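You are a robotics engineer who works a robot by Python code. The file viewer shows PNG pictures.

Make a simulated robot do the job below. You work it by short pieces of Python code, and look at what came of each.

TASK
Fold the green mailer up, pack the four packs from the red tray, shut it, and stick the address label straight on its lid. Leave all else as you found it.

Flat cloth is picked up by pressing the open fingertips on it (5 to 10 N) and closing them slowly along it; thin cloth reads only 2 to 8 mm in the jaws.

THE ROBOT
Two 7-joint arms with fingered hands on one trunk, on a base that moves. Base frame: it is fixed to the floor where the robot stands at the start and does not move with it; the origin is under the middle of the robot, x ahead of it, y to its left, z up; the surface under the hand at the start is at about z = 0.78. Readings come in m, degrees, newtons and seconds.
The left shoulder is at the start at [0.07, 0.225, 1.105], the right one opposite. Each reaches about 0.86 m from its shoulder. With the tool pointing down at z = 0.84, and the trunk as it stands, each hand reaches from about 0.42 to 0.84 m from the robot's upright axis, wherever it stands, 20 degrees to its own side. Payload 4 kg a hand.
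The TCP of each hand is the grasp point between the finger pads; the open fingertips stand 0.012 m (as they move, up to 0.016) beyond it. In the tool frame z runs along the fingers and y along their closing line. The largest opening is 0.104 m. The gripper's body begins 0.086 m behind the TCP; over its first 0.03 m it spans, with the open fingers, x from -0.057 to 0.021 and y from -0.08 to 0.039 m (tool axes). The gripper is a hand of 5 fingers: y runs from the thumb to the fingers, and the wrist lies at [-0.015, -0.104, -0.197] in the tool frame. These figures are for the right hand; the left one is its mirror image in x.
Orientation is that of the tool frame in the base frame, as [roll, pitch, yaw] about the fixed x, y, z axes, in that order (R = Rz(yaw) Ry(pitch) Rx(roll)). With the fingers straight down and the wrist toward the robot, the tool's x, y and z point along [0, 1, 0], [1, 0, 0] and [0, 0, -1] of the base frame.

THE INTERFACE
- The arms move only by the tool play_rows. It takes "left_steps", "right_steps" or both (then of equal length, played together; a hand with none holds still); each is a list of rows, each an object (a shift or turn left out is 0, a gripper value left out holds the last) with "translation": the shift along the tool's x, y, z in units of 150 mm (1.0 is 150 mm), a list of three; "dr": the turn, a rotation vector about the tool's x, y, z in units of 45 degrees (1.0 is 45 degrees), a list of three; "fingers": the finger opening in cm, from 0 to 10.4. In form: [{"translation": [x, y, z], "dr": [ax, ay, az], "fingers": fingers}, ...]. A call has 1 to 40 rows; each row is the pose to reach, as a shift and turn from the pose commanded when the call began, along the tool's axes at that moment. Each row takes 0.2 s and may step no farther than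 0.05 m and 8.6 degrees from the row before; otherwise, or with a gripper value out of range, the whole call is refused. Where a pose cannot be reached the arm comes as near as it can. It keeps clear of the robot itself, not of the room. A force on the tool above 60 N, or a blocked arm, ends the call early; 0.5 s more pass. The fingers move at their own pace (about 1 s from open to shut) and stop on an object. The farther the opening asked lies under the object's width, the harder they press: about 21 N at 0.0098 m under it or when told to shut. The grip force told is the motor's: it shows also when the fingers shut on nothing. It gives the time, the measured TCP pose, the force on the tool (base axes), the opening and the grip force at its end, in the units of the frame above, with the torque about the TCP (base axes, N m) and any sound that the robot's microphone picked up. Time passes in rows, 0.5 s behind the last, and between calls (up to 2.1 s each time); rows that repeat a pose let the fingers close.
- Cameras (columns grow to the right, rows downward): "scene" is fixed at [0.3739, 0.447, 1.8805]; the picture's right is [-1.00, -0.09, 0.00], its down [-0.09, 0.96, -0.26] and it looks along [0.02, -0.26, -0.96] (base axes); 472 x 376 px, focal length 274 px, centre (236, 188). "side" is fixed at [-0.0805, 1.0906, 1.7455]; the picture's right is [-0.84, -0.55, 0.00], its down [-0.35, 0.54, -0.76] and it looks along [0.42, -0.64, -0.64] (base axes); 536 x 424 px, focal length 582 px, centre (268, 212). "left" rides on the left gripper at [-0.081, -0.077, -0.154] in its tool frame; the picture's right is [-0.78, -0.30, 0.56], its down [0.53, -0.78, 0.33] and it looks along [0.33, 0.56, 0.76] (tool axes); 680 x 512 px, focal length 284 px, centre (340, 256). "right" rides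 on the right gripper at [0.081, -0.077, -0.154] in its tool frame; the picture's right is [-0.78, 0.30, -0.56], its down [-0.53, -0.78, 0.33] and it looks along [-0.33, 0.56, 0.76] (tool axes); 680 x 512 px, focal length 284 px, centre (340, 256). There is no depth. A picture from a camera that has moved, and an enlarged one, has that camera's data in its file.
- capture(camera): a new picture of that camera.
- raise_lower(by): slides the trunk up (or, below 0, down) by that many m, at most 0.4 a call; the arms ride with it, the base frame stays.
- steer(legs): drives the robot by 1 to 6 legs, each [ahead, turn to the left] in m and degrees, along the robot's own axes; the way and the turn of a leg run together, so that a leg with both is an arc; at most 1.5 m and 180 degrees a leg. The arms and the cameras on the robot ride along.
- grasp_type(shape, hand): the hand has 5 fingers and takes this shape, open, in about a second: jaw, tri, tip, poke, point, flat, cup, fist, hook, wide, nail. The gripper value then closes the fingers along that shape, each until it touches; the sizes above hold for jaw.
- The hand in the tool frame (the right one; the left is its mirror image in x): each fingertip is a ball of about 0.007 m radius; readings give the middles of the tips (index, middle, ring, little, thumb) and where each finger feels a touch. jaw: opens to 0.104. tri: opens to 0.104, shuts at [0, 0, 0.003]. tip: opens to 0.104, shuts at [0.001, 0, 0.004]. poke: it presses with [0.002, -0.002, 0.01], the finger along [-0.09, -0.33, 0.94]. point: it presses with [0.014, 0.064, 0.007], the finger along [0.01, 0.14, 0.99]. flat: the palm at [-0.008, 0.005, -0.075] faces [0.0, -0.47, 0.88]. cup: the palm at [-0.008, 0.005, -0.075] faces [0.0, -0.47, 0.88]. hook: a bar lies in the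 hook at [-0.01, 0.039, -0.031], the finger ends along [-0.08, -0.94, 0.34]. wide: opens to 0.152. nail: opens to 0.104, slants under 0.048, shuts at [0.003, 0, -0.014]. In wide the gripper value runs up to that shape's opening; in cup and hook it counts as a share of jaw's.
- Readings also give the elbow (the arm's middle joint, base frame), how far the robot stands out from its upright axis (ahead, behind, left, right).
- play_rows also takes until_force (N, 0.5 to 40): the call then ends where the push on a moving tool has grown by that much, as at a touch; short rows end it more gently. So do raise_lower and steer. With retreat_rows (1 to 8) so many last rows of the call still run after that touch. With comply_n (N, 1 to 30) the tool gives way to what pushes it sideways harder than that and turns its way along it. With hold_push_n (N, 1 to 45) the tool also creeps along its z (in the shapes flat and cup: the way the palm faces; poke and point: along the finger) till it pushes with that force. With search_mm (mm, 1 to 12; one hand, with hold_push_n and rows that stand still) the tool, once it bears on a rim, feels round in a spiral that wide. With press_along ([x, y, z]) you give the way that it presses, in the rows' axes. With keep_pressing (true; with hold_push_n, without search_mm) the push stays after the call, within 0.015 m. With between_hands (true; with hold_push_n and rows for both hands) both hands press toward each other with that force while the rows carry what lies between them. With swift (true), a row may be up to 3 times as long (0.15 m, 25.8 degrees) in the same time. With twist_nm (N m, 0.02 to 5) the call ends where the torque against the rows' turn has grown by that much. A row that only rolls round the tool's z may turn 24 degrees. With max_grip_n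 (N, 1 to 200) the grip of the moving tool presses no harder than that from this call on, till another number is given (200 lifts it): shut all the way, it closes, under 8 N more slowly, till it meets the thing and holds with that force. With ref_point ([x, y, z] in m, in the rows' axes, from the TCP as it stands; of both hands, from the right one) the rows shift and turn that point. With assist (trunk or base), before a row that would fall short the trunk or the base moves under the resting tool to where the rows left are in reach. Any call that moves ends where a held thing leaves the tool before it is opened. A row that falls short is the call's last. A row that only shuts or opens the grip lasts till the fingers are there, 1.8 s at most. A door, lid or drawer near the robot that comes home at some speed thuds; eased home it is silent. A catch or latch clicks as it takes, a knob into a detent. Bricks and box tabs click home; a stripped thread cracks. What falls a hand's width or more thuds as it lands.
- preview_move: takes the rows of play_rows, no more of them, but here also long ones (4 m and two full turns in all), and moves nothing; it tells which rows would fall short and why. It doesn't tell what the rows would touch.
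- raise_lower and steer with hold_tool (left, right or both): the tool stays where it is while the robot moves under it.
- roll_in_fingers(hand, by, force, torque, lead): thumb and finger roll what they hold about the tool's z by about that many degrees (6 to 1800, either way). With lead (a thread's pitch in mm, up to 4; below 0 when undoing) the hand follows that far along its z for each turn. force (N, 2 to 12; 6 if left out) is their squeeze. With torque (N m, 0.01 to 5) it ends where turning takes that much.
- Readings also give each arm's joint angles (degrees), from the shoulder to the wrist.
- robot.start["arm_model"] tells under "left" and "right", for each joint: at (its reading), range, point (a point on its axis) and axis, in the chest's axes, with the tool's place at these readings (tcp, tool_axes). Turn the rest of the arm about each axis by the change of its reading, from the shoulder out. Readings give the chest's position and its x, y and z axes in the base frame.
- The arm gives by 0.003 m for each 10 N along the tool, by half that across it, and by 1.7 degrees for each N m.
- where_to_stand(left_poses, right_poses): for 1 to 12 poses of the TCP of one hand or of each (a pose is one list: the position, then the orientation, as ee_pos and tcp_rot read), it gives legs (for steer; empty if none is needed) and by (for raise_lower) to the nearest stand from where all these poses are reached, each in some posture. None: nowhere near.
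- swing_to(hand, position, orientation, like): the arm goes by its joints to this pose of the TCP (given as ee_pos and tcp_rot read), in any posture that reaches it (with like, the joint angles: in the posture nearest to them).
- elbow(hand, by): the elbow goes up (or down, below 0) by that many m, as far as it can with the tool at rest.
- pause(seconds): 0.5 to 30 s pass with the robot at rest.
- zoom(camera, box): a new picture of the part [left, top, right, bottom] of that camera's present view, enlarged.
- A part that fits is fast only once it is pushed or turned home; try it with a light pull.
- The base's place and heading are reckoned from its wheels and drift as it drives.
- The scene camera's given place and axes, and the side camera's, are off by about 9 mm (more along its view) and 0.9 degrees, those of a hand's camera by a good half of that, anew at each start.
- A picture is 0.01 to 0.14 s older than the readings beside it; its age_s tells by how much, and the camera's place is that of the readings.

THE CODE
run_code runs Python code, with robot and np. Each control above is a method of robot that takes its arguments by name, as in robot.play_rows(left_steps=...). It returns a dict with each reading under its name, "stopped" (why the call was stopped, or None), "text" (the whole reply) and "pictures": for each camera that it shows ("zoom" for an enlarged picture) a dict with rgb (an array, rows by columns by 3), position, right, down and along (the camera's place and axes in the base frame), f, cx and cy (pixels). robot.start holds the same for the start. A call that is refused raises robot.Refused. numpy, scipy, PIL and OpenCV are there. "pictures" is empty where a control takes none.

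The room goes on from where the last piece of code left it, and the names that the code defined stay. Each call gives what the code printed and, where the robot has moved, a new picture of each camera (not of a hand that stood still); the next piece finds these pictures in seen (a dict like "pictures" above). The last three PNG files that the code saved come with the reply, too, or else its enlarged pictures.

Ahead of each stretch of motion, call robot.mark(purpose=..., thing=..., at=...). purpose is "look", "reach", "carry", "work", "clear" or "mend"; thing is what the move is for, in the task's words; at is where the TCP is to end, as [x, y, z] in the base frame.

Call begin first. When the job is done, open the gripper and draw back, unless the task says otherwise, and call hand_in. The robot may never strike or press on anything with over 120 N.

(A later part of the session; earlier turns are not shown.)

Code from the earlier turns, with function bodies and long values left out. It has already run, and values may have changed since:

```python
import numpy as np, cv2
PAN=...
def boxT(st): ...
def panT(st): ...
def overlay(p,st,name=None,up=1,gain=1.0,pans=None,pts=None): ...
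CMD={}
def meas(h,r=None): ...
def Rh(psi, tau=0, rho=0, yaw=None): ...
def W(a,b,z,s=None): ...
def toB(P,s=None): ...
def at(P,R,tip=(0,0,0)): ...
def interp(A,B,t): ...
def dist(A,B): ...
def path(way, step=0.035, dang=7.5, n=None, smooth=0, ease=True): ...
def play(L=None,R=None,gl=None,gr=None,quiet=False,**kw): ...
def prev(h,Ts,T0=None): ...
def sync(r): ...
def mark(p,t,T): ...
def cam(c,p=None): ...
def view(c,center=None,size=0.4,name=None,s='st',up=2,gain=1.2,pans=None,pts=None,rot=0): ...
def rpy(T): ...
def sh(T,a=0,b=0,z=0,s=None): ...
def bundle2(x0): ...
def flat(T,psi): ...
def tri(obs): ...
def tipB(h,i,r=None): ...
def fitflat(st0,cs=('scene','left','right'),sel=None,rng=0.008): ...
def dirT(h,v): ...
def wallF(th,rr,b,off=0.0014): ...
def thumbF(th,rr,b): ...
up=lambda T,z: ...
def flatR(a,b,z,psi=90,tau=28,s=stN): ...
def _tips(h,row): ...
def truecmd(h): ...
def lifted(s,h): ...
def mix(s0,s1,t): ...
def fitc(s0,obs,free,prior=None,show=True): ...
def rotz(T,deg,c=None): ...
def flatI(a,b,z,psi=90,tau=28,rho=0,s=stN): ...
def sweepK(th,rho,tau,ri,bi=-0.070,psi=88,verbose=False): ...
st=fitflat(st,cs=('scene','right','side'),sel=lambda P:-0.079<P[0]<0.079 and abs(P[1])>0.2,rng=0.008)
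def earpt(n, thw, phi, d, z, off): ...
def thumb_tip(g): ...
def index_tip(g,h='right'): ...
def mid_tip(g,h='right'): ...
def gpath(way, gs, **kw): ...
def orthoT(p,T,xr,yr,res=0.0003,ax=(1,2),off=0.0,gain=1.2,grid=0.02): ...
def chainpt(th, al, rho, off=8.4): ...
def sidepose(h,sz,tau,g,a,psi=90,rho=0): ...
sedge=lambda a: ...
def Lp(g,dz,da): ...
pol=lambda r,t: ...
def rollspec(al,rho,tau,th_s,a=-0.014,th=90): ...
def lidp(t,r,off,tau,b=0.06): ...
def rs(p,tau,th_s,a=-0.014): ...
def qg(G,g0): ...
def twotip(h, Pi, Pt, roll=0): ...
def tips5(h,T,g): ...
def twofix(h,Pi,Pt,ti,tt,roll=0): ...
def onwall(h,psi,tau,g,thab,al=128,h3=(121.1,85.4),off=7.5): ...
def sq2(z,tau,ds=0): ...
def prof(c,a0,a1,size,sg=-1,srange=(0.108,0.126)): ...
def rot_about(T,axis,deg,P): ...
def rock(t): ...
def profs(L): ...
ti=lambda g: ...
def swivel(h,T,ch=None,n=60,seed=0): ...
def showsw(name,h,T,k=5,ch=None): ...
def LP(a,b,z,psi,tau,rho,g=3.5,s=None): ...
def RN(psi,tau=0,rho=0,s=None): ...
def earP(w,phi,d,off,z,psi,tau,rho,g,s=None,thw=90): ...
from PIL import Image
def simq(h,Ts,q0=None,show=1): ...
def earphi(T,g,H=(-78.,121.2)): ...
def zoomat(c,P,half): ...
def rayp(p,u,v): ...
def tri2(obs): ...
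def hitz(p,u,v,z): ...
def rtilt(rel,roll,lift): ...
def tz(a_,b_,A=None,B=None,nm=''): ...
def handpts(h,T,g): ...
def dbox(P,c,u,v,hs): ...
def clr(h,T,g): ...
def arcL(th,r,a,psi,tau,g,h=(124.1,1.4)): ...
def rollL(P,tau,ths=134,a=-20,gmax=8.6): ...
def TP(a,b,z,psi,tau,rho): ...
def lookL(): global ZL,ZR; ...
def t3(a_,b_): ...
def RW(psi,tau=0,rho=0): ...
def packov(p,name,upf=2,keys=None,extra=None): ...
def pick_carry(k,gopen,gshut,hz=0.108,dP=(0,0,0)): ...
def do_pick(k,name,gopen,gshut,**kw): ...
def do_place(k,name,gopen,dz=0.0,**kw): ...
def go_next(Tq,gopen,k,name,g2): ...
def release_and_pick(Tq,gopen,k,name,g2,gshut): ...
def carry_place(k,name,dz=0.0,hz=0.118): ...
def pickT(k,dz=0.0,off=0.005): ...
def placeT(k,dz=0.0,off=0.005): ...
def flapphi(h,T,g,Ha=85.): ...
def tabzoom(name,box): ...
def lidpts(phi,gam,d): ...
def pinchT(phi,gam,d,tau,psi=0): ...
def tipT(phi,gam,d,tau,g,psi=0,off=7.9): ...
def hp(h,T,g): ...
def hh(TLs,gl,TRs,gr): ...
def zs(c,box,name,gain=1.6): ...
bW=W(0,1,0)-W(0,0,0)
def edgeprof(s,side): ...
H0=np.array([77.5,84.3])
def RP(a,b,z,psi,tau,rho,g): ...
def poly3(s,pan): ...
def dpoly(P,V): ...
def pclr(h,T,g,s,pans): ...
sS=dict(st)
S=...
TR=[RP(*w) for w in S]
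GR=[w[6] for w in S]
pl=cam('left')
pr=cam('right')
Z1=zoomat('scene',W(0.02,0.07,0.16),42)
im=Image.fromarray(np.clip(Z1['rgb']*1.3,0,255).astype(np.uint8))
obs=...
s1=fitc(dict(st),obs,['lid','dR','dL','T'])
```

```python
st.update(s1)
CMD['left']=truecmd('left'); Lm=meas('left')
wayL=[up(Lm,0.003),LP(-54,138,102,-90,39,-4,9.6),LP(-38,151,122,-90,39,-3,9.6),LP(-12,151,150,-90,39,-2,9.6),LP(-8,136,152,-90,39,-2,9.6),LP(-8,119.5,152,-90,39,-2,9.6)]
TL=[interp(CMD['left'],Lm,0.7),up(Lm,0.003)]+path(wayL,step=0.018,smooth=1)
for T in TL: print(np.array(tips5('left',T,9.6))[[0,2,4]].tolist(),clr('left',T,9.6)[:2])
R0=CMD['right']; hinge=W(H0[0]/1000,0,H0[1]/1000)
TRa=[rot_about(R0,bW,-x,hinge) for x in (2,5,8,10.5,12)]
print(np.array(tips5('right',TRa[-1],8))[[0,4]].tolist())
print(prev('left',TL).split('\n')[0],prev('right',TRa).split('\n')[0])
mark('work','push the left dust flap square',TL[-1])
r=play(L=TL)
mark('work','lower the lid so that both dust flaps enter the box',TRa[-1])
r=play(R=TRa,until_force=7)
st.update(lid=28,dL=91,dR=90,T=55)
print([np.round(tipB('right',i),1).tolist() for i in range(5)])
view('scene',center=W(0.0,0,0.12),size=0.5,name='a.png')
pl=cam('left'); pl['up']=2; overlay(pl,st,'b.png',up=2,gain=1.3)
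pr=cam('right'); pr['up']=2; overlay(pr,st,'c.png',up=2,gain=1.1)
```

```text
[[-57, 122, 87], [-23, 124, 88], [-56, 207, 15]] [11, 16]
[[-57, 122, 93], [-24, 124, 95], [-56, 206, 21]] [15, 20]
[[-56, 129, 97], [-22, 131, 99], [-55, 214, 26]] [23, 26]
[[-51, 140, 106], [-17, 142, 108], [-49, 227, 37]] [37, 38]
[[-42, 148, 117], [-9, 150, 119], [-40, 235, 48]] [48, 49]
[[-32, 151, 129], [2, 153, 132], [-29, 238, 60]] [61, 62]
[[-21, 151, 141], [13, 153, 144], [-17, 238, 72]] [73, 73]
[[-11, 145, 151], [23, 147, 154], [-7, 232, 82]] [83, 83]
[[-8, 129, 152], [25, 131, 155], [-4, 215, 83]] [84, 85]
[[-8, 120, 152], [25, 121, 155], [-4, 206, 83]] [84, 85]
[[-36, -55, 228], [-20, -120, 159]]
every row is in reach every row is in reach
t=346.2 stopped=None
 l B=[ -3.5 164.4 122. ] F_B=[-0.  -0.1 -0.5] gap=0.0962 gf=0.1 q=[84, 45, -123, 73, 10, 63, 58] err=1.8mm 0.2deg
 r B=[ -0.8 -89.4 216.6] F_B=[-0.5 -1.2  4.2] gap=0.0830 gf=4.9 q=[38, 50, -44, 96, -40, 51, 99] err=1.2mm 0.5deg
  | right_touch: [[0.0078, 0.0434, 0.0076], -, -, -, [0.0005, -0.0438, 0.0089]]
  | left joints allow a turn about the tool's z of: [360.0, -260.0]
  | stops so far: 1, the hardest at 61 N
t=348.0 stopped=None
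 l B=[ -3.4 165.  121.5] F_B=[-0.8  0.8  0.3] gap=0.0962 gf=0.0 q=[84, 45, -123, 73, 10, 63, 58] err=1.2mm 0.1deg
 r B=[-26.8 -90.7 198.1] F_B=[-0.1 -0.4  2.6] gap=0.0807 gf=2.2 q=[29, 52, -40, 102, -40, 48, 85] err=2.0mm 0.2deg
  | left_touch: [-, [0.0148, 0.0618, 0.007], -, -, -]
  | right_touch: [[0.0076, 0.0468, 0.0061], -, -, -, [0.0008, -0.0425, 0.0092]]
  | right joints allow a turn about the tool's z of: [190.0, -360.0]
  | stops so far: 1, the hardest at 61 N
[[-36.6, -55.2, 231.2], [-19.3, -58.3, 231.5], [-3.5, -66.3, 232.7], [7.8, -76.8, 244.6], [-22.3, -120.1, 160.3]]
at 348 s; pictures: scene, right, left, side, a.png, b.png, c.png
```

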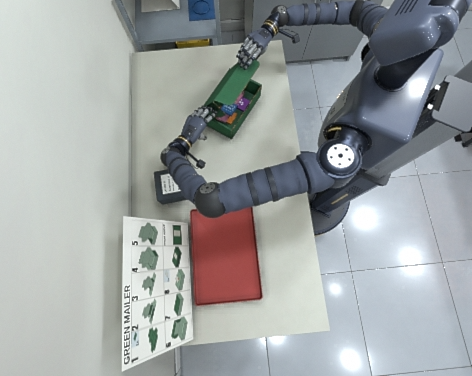

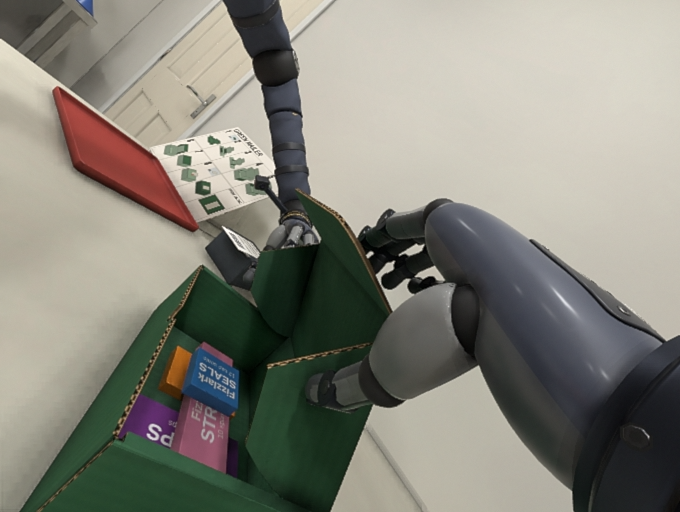

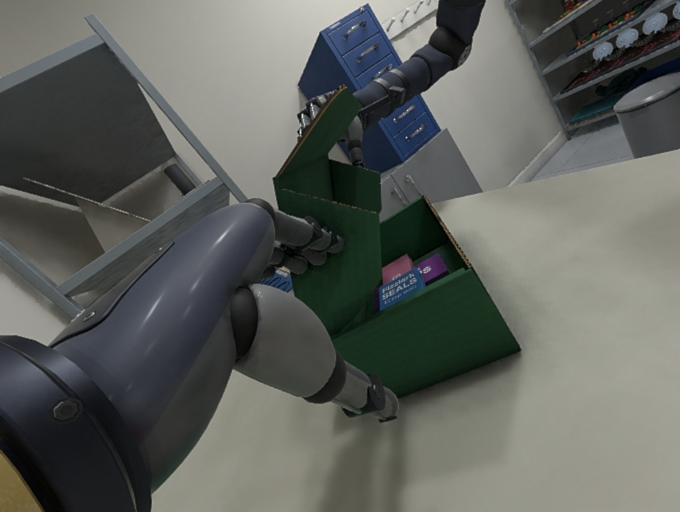

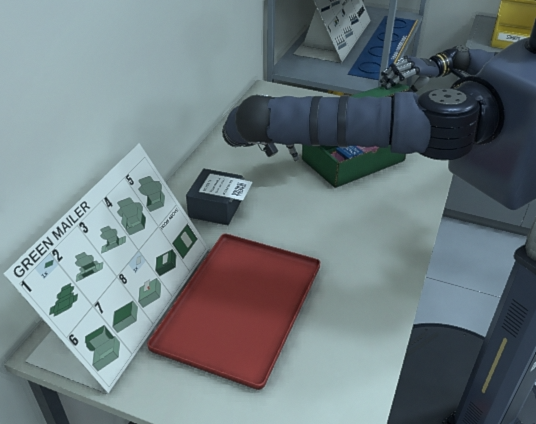

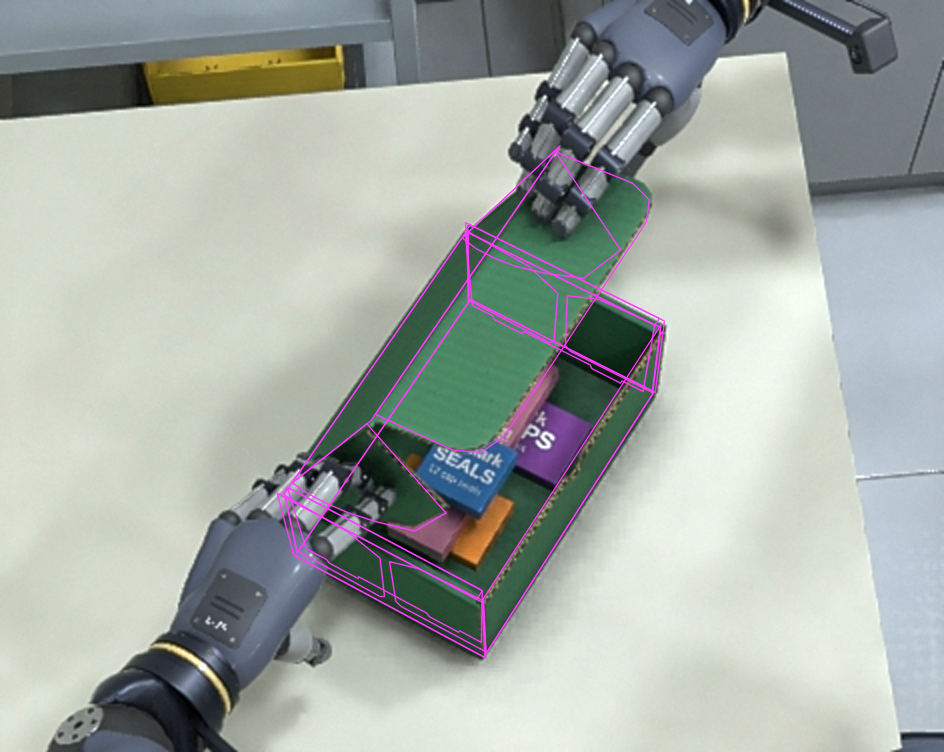

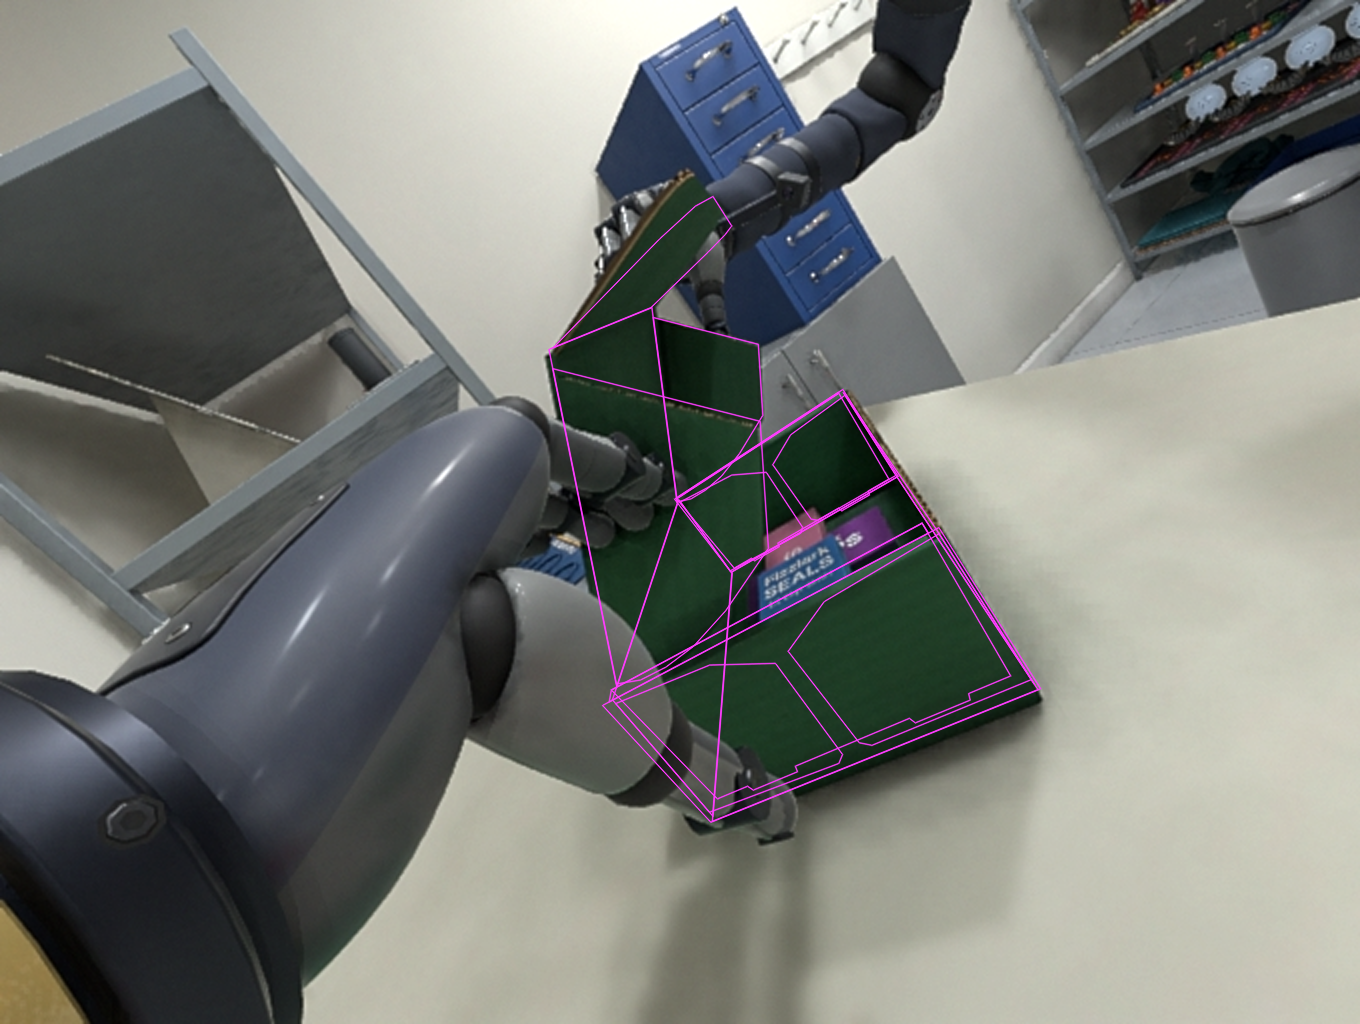

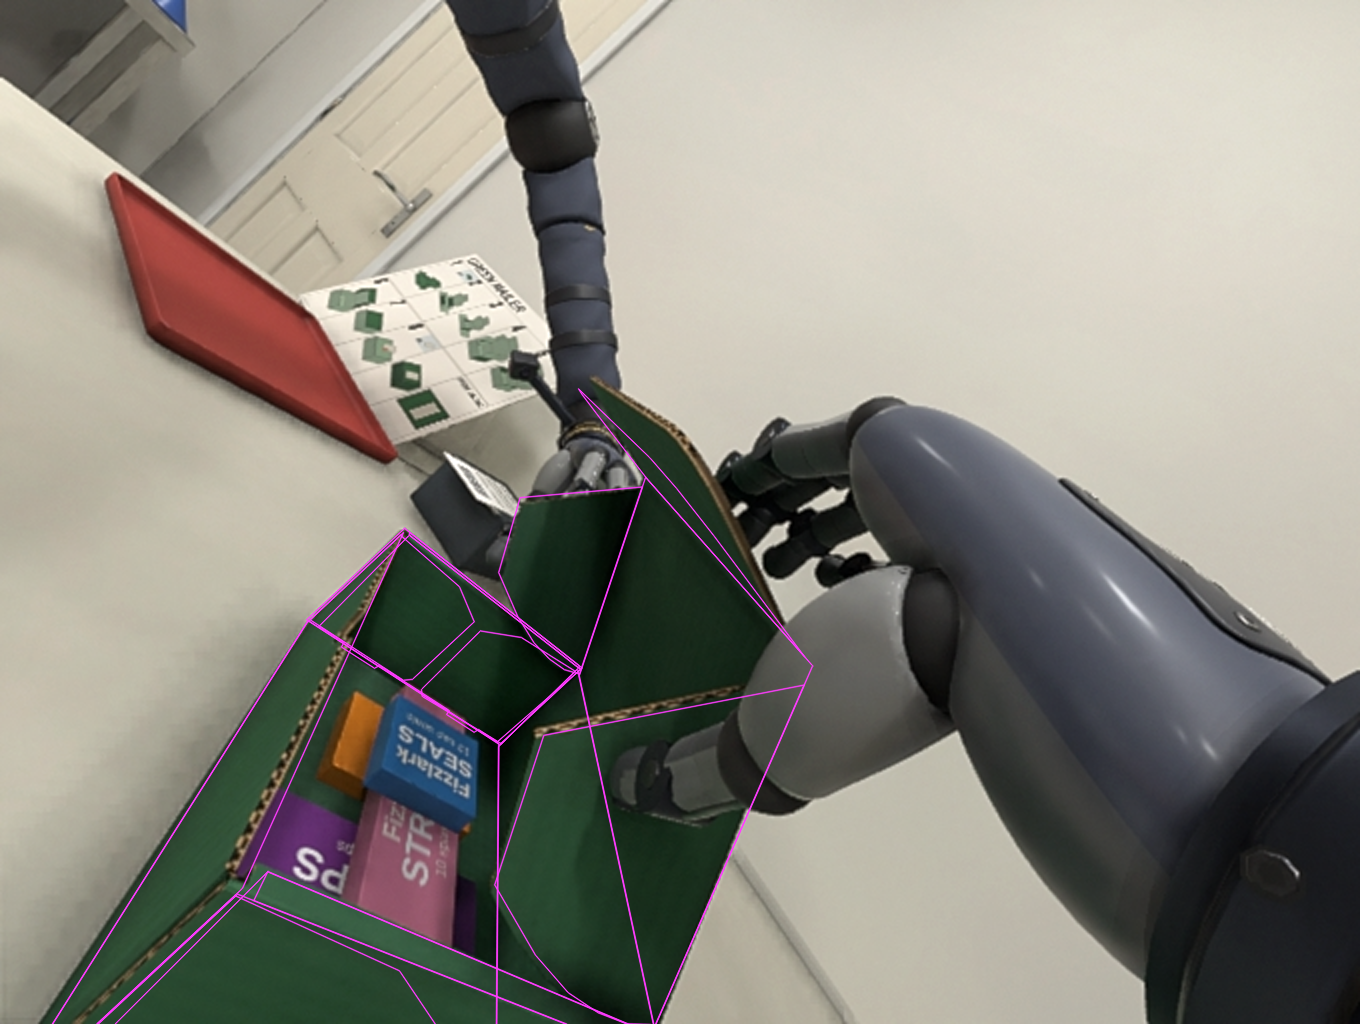

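```python
Z1=zoomat('scene',W(-0.01,0.0,0.09),52); Z1['up']=2
im=Image.fromarray(np.clip(Z1['rgb']*1.25,0,255).astype(np.uint8)); im.resize((im.size[0]*2,im.size[1]*2),Image.BICUBIC).save('a.png')
ZL=zs('left',[400,190,560,370],'b.png',1.8)
```

```text
at 348 s; pictures: a.png, b.png
```

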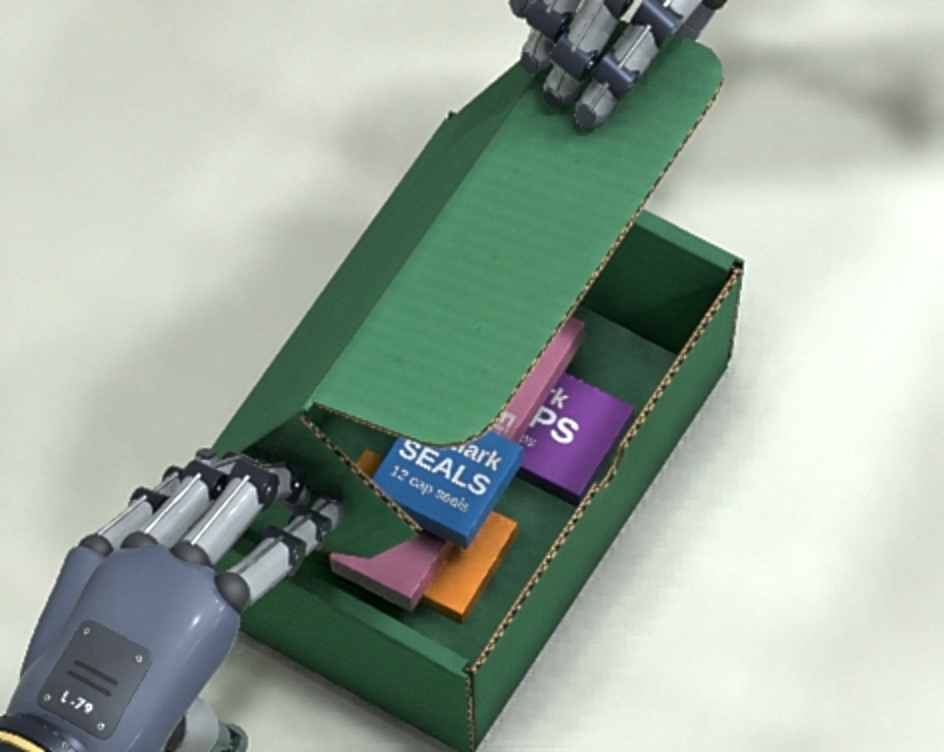

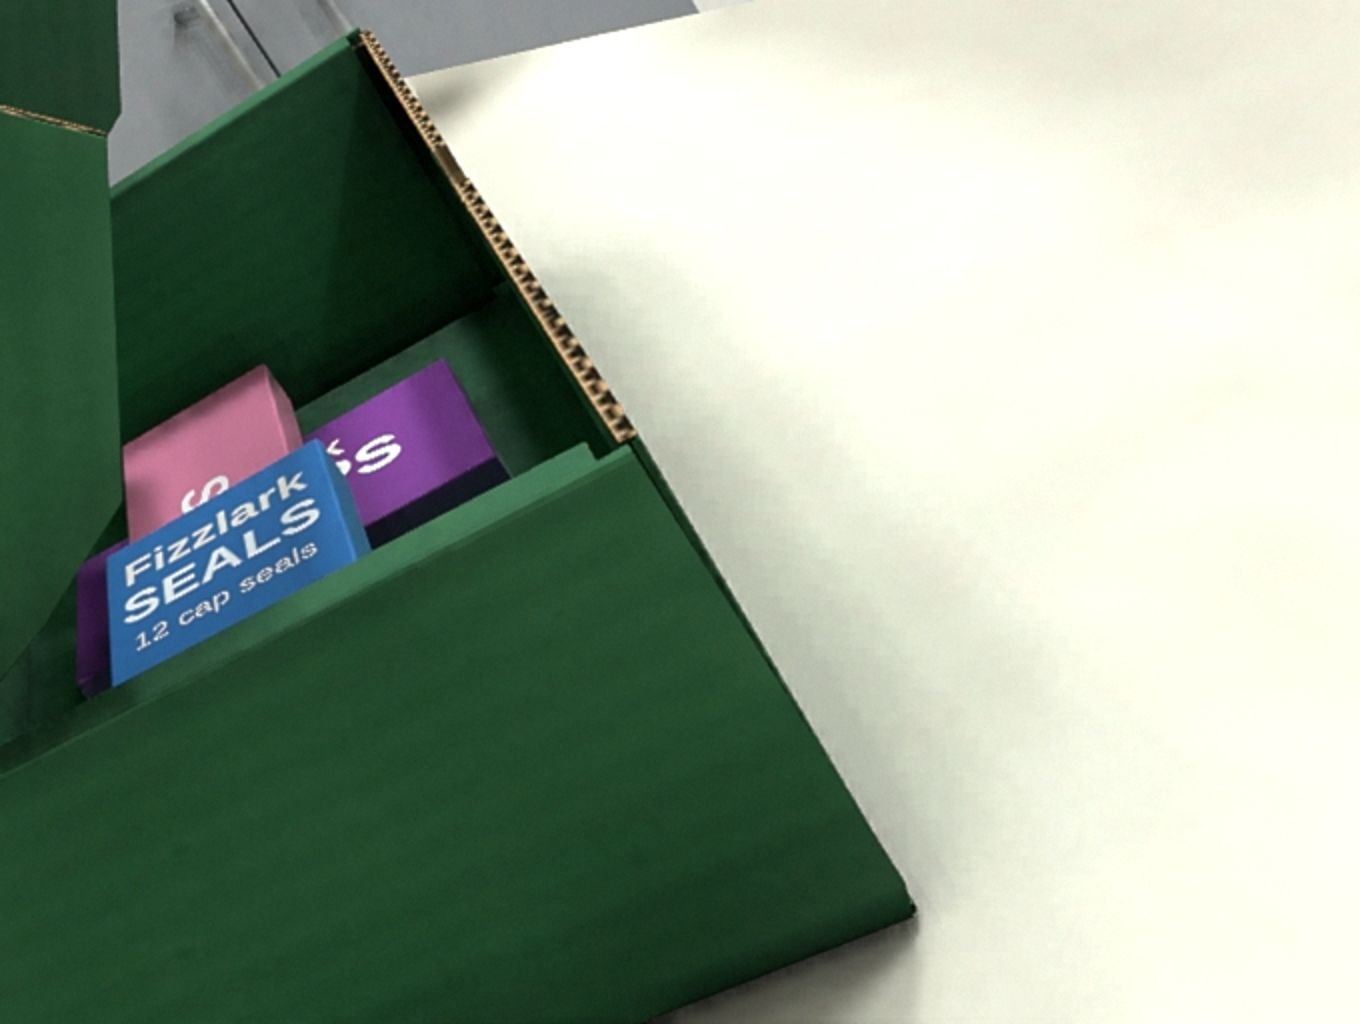

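```python
import inspect
print(Z1.keys(), ZL.keys())
obs=[(Z1,472,670,'F',(-162.4,121.2)),(Z1,737,268,'F',(-162.4,-121.2)),(Z1,741,261,'oR',(-80.4,-208.6)),(Z1,451,113,'oR',(80.4,-208.6)),(Z1,730,362,'oR',(-80.4,-124.1)),(Z1,303,411,'lid',(316.8,112.2)),(Z1,420,531,'dL',(283,186.7)),
(ZL,628,438,'F',(-162.4,121.2)),(ZL,628,450,'oL',(-80.4,208.6)),(ZL,914,910,'oL',(-80.4,124.1)),(ZL,366,35,'F',(-162.4,-121.2)),(ZL,106,133,'dL',(283,186.7))]
s2=fitc(st,obs,['x','y','yaw','lid','F'])
s3=fitc(st,obs[:7],['x','y','yaw','lid'])
s4=fitc(st,obs[7:],['x','y','yaw','lid'])
p=zoomat('scene',W(0,0,0.12),55); overlay(p,s2,'a.png',up=2)
p=zoomat('side',W(0,0,0.12),90); overlay(p,s2,'b.png',up=2)
p=cam('right'); overlay(p,s2,'c.png',up=2)
```

```text
dict_keys(['position', 'right', 'down', 'along', 'f', 'cx', 'cy', 'age_s', 'rgb', 'up']) dict_keys(['position', 'right', 'down', 'along', 'f', 'cx', 'cy', 'age_s', 'rgb', 'up'])
{'x': (0.4696, 0.0007), 'y': (-0.2007, 0.0007), 'yaw': (-25.2, 0.2), 'lid': (28.2, 0.5), 'F': (89.5, 0.7)} res mm [0.2 0.7 0.5 0.1 1.9 2.5 5.9 0.9 1.5 2.  0.9 0.7]
{'x': (0.4691, 0.0008), 'y': (-0.2007, 0.0009), 'yaw': (-24.9, 0.4), 'lid': (27.9, 1.0)} res mm [0.7 0.6 1.  0.4 1.4 2.7 5.2]
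{'x': (0.4696, 0.0011), 'y': (-0.1992, 0.0014), 'yaw': (-25.5, 0.4), 'lid': (28.0, 0.7)} res mm [0.8 0.6 1.1 0.1 1. ]
at 348 s; pictures: a.png, b.png, c.png
```

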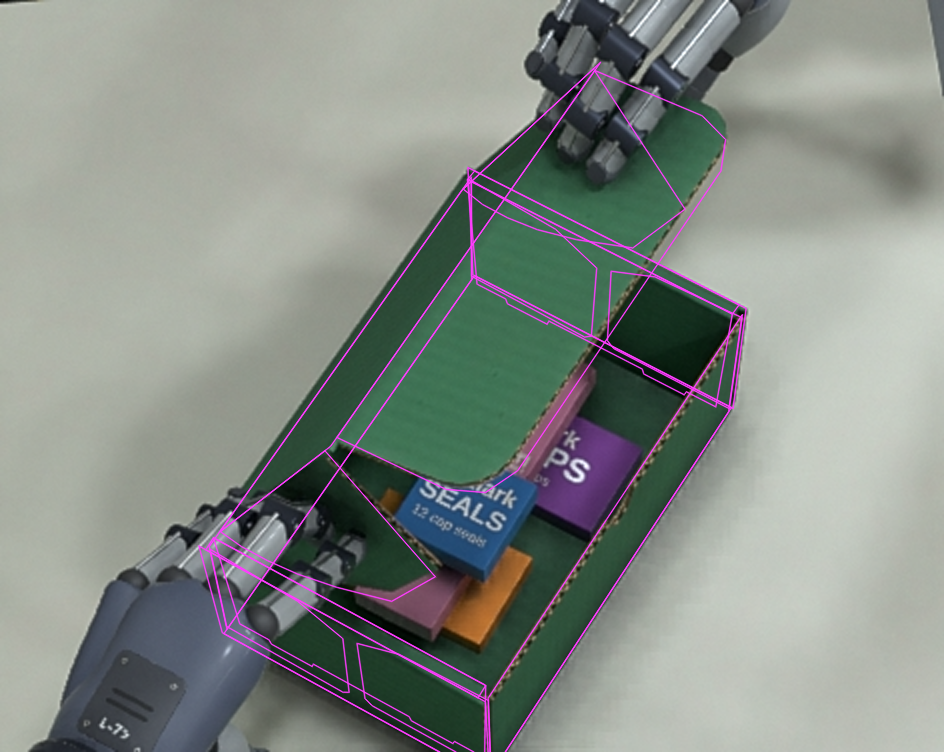

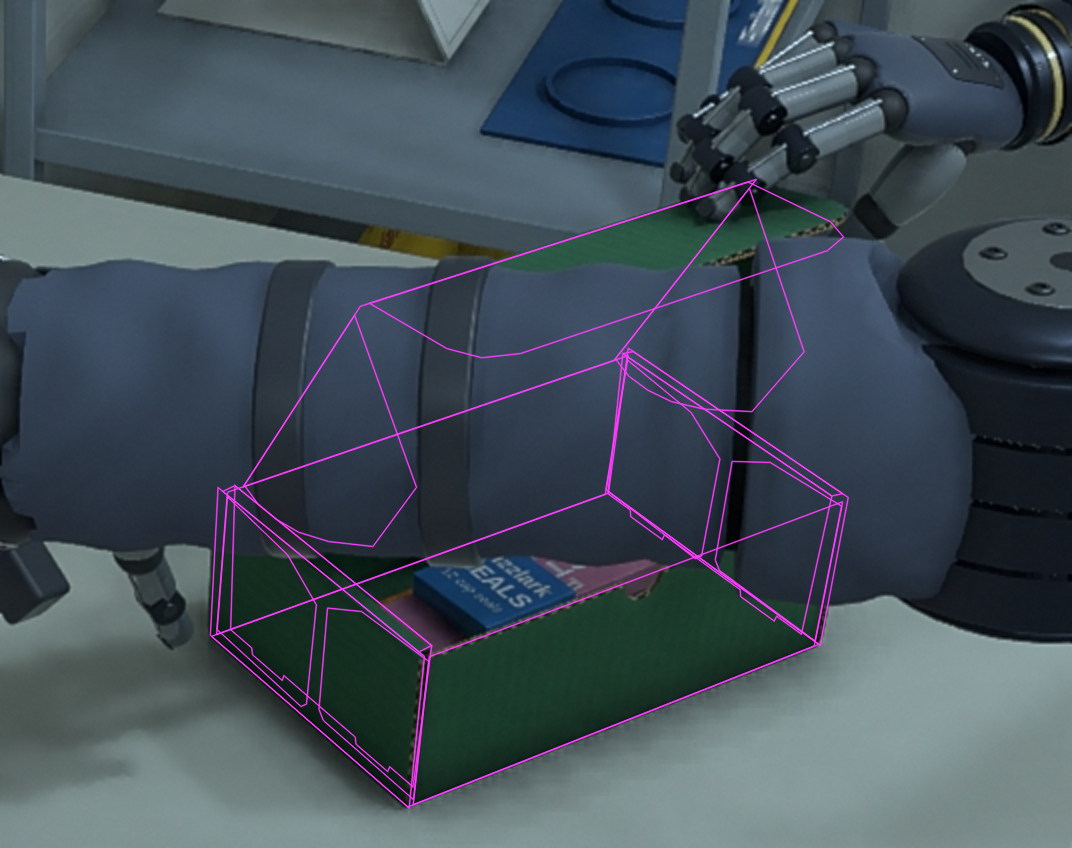

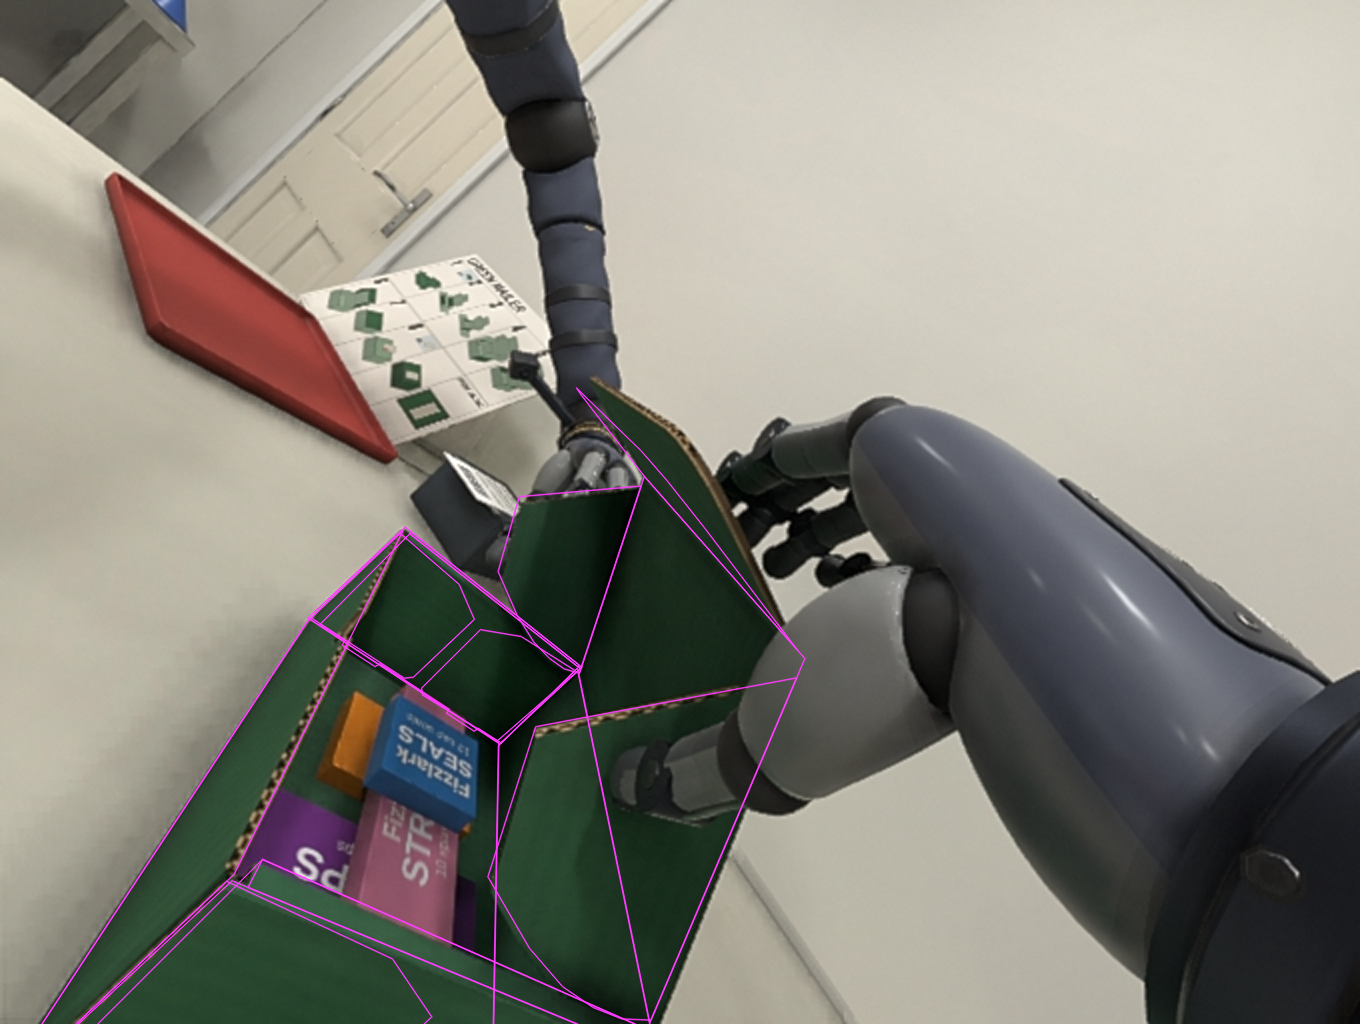

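```python
st.update(x=0.4694,y=-0.2007,yaw=-25.1,lid=28,T=45); SN=dict(st)
aW=boxT(st)[:3,0].copy(); bW=boxT(st)[:3,1].copy()
print('L tips',tips5('left',CMD['left'],9.6)); print('R tips',tips5('right',CMD['right'],8))
print('meas',[np.round(tipB('left',i),1).tolist() for i in range(5)])
print('meas',[np.round(tipB('right',i),1).tolist() for i in range(5)])
wayL=[CMD['left'],LP(-12,135,147,-90,39,-2,9.6),LP(-45,134,116,-90,39,-3,9.6),LP(-54,124.5,100,-90,39,-4,9.6),LP(-54,124.5,94,-90,39,-4,9.6)]
TL=path(wayL,step=0.016,smooth=1)
for T in TL: print(tips5('left',T,9.6),clr('left',T,9.6))
print(prev('left',TL))
print(np.round(CMD['right'][:3,:3].T@boxT(st)[:3,:3],3))
for rho in (-12,-6,0,6,12,18):
    for psi in (75,85,95):
        print(rho,psi,np.round(dist(RP(-36.6,-55,231,psi,48,rho,8),CMD['right']),4),end=' | ')
    print()
```

```text
L tips [[-8, 118, 152], [9, 118, 152], [26, 120, 155], [41, 127, 165], [-5, 205, 83]]
R tips [[-34, -57, 228], [-17, -58, 231], [-2, -62, 238], [11, -72, 250], [-18, -121, 159]]
meas [[-6.6, 118.8, 153.7], [9.1, 118.4, 151.6], [25.4, 121.6, 155.6], [41.2, 133.5, 167.9], [-5.2, 204.8, 83.2]]
meas [[-34.7, -57.1, 231.2], [-17.3, -60.0, 231.5], [-1.4, -67.9, 232.7], [10.0, -78.3, 244.6], [-19.8, -121.8, 160.3]]
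[[-10, 125, 150], [7, 125, 149], [24, 127, 153], [40, 135, 163], [-6, 212, 81]] [82, 83, 170, 74]
[[-17, 133, 143], [0, 133, 142], [16, 135, 145], [32, 142, 155], [-13, 220, 73]] [74, 75, 160, 67]
[[-27, 135, 133], [-10, 134, 132], [6, 137, 136], [22, 144, 145], [-24, 221, 64]] [64, 65, 154, 57]
[[-38, 134, 123], [-21, 134, 122], [-4, 136, 126], [12, 143, 135], [-35, 221, 54]] [54, 55, 149, 48]
[[-47, 132, 113], [-30, 131, 112], [-14, 134, 115], [3, 141, 124], [-45, 219, 43]] [44, 45, 147, 37]
[[-53, 126, 102], [-36, 125, 100], [-20, 128, 103], [-3, 135, 113], [-51, 213, 32]] [32, 34, 149, 26]
[[-54, 125, 94], [-37, 124, 93], [-21, 126, 96], [-5, 134, 105], [-53, 211, 25]] [25, 27, 148, 18]
every row is in reach
left fingertips at the last pose, as now bent (base frame): [[0.473, -0.065, 0.874], [0.488, -0.072, 0.873], [0.504, -0.077, 0.875], [0.525, -0.073, 0.887], [0.511, 0.013, 0.805]]
[[-0.975  0.079 -0.207]
 [-0.103  0.666  0.739]
 [ 0.196  0.742 -0.641]]
-12 75 [ 0.011 10.652] | -12 85 [0.005 1.2  ] | -12 95 [0.006 9.456] | 
-6 75 [ 0.013 12.152] | -6 85 [0.008 6.07 ] | -6 95 [ 0.004 11.217] | 
0 75 [ 0.017 15.927] | 0 85 [ 0.011 12.01 ] | 0 95 [ 0.005 15.299] | 
6 75 [ 0.02  20.772] | 6 85 [ 0.014 17.99 ] | 6 95 [ 0.008 20.351] | 
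12 75 [ 0.023 26.097] | 12 85 [ 0.017 23.98 ] | 12 95 [ 0.011 25.808] | 
18 75 [ 0.027 31.661] | 18 85 [ 0.021 29.974] | 18 95 [ 0.015 31.461] |
at 348 s; pictures: scene, side
```

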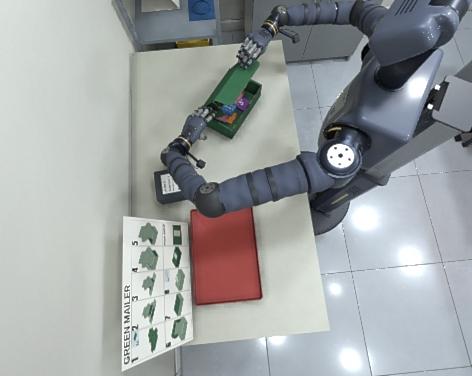

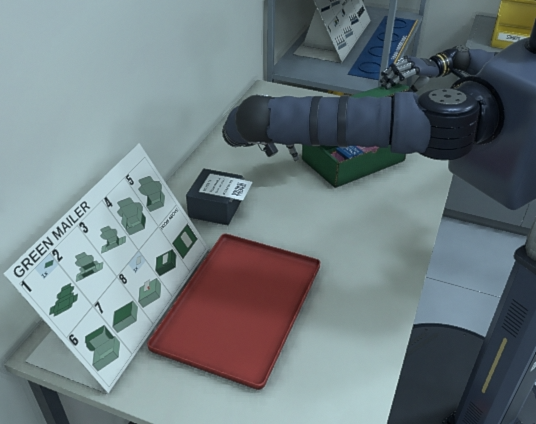

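```python
mark('reach','green mailer (left wall, to steady it)',TL[-1])
r=play(L=TL)
mark('work','green mailer (hold it down)',TL[-1])
r=play(L=[CMD['left']]*3,hold_push_n=18,keep_pressing=True,press_along=dirT('left',np.array([0,0,-1.])))
print([np.round(tipB('left',i),1).tolist() for i in range(5)])
print([np.round(tipB('right',i),1).tolist() for i in range(5)])
p=zoomat('scene',W(0,0,0.12),55); overlay(p,st,'a.png',up=2)
p=cam('right'); overlay(p,st,'c.png',up=2)
```

```text
t=349.9 stopped=None
 l B=[-51.7 168.9  62.4] F_B=[0.5 0.  0.4] gap=0.0964 gf=0.2 q=[77, 48, -123, 75, 9, 62, 52] err=1.8mm 0.2deg
 r B=[-24.7 -92.4 198. ] F_B=[-0.  -1.3  3.9] gap=0.0803 gf=0.2 q=[29, 52, -40, 102, -40, 48, 85] err=2.0mm 0.2deg
  | right_touch: [[0.0082, 0.0465, 0.0069], -, -, -, [0.0018, -0.0432, 0.0097]]
  | left joints allow a turn about the tool's z of: [360.0, -270.0]
  | stops so far: 1, the hardest at 61 N
t=351.0 stopped=None
 l B=[-51.1 169.5  55.1] F_B=[-0.2  1.9 11.3] gap=0.0950 gf=0.0 q=[75, 47, -122, 73, 10, 64, 51] err=0.0mm 0.0deg
 r B=[-24.9 -92.1 198.2] F_B=[-0.8 -0.5  3.4] gap=0.0804 gf=0.4 q=[29, 52, -40, 102, -40, 48, 85] err=2.1mm 0.3deg
  | left_mean force: [0.71, 1.72, 7.3]
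  | left_still pressing with: 18
  | left_touch: [[-0.0065, 0.0564, 0.0072], [0.0111, 0.057, 0.0076], [0.028, 0.0555, 0.0051], -, -]
  | right_mean force: [-0.64, -0.77, 2.71]
  | right_touch: [[0.0081, 0.0444, 0.0067], -, -, -, [0.0003, -0.0429, 0.0089]]
  | left joints allow a turn about the tool's z of: [360.0, -270.0]
  | stops so far: 1, the hardest at 61 N
[[-54.0, 123.2, 90.0], [-37.7, 122.3, 90.1], [-20.3, 126.8, 88.8], [-5.3, 140.2, 100.7], [-54.0, 209.7, 18.0]]
[[-35.4, -56.0, 230.9], [-17.6, -59.7, 231.7], [-1.7, -67.6, 232.8], [9.6, -78.1, 244.8], [-20.0, -121.5, 160.3]]
at 351 s; pictures: scene, left, side, a.png, c.png
```

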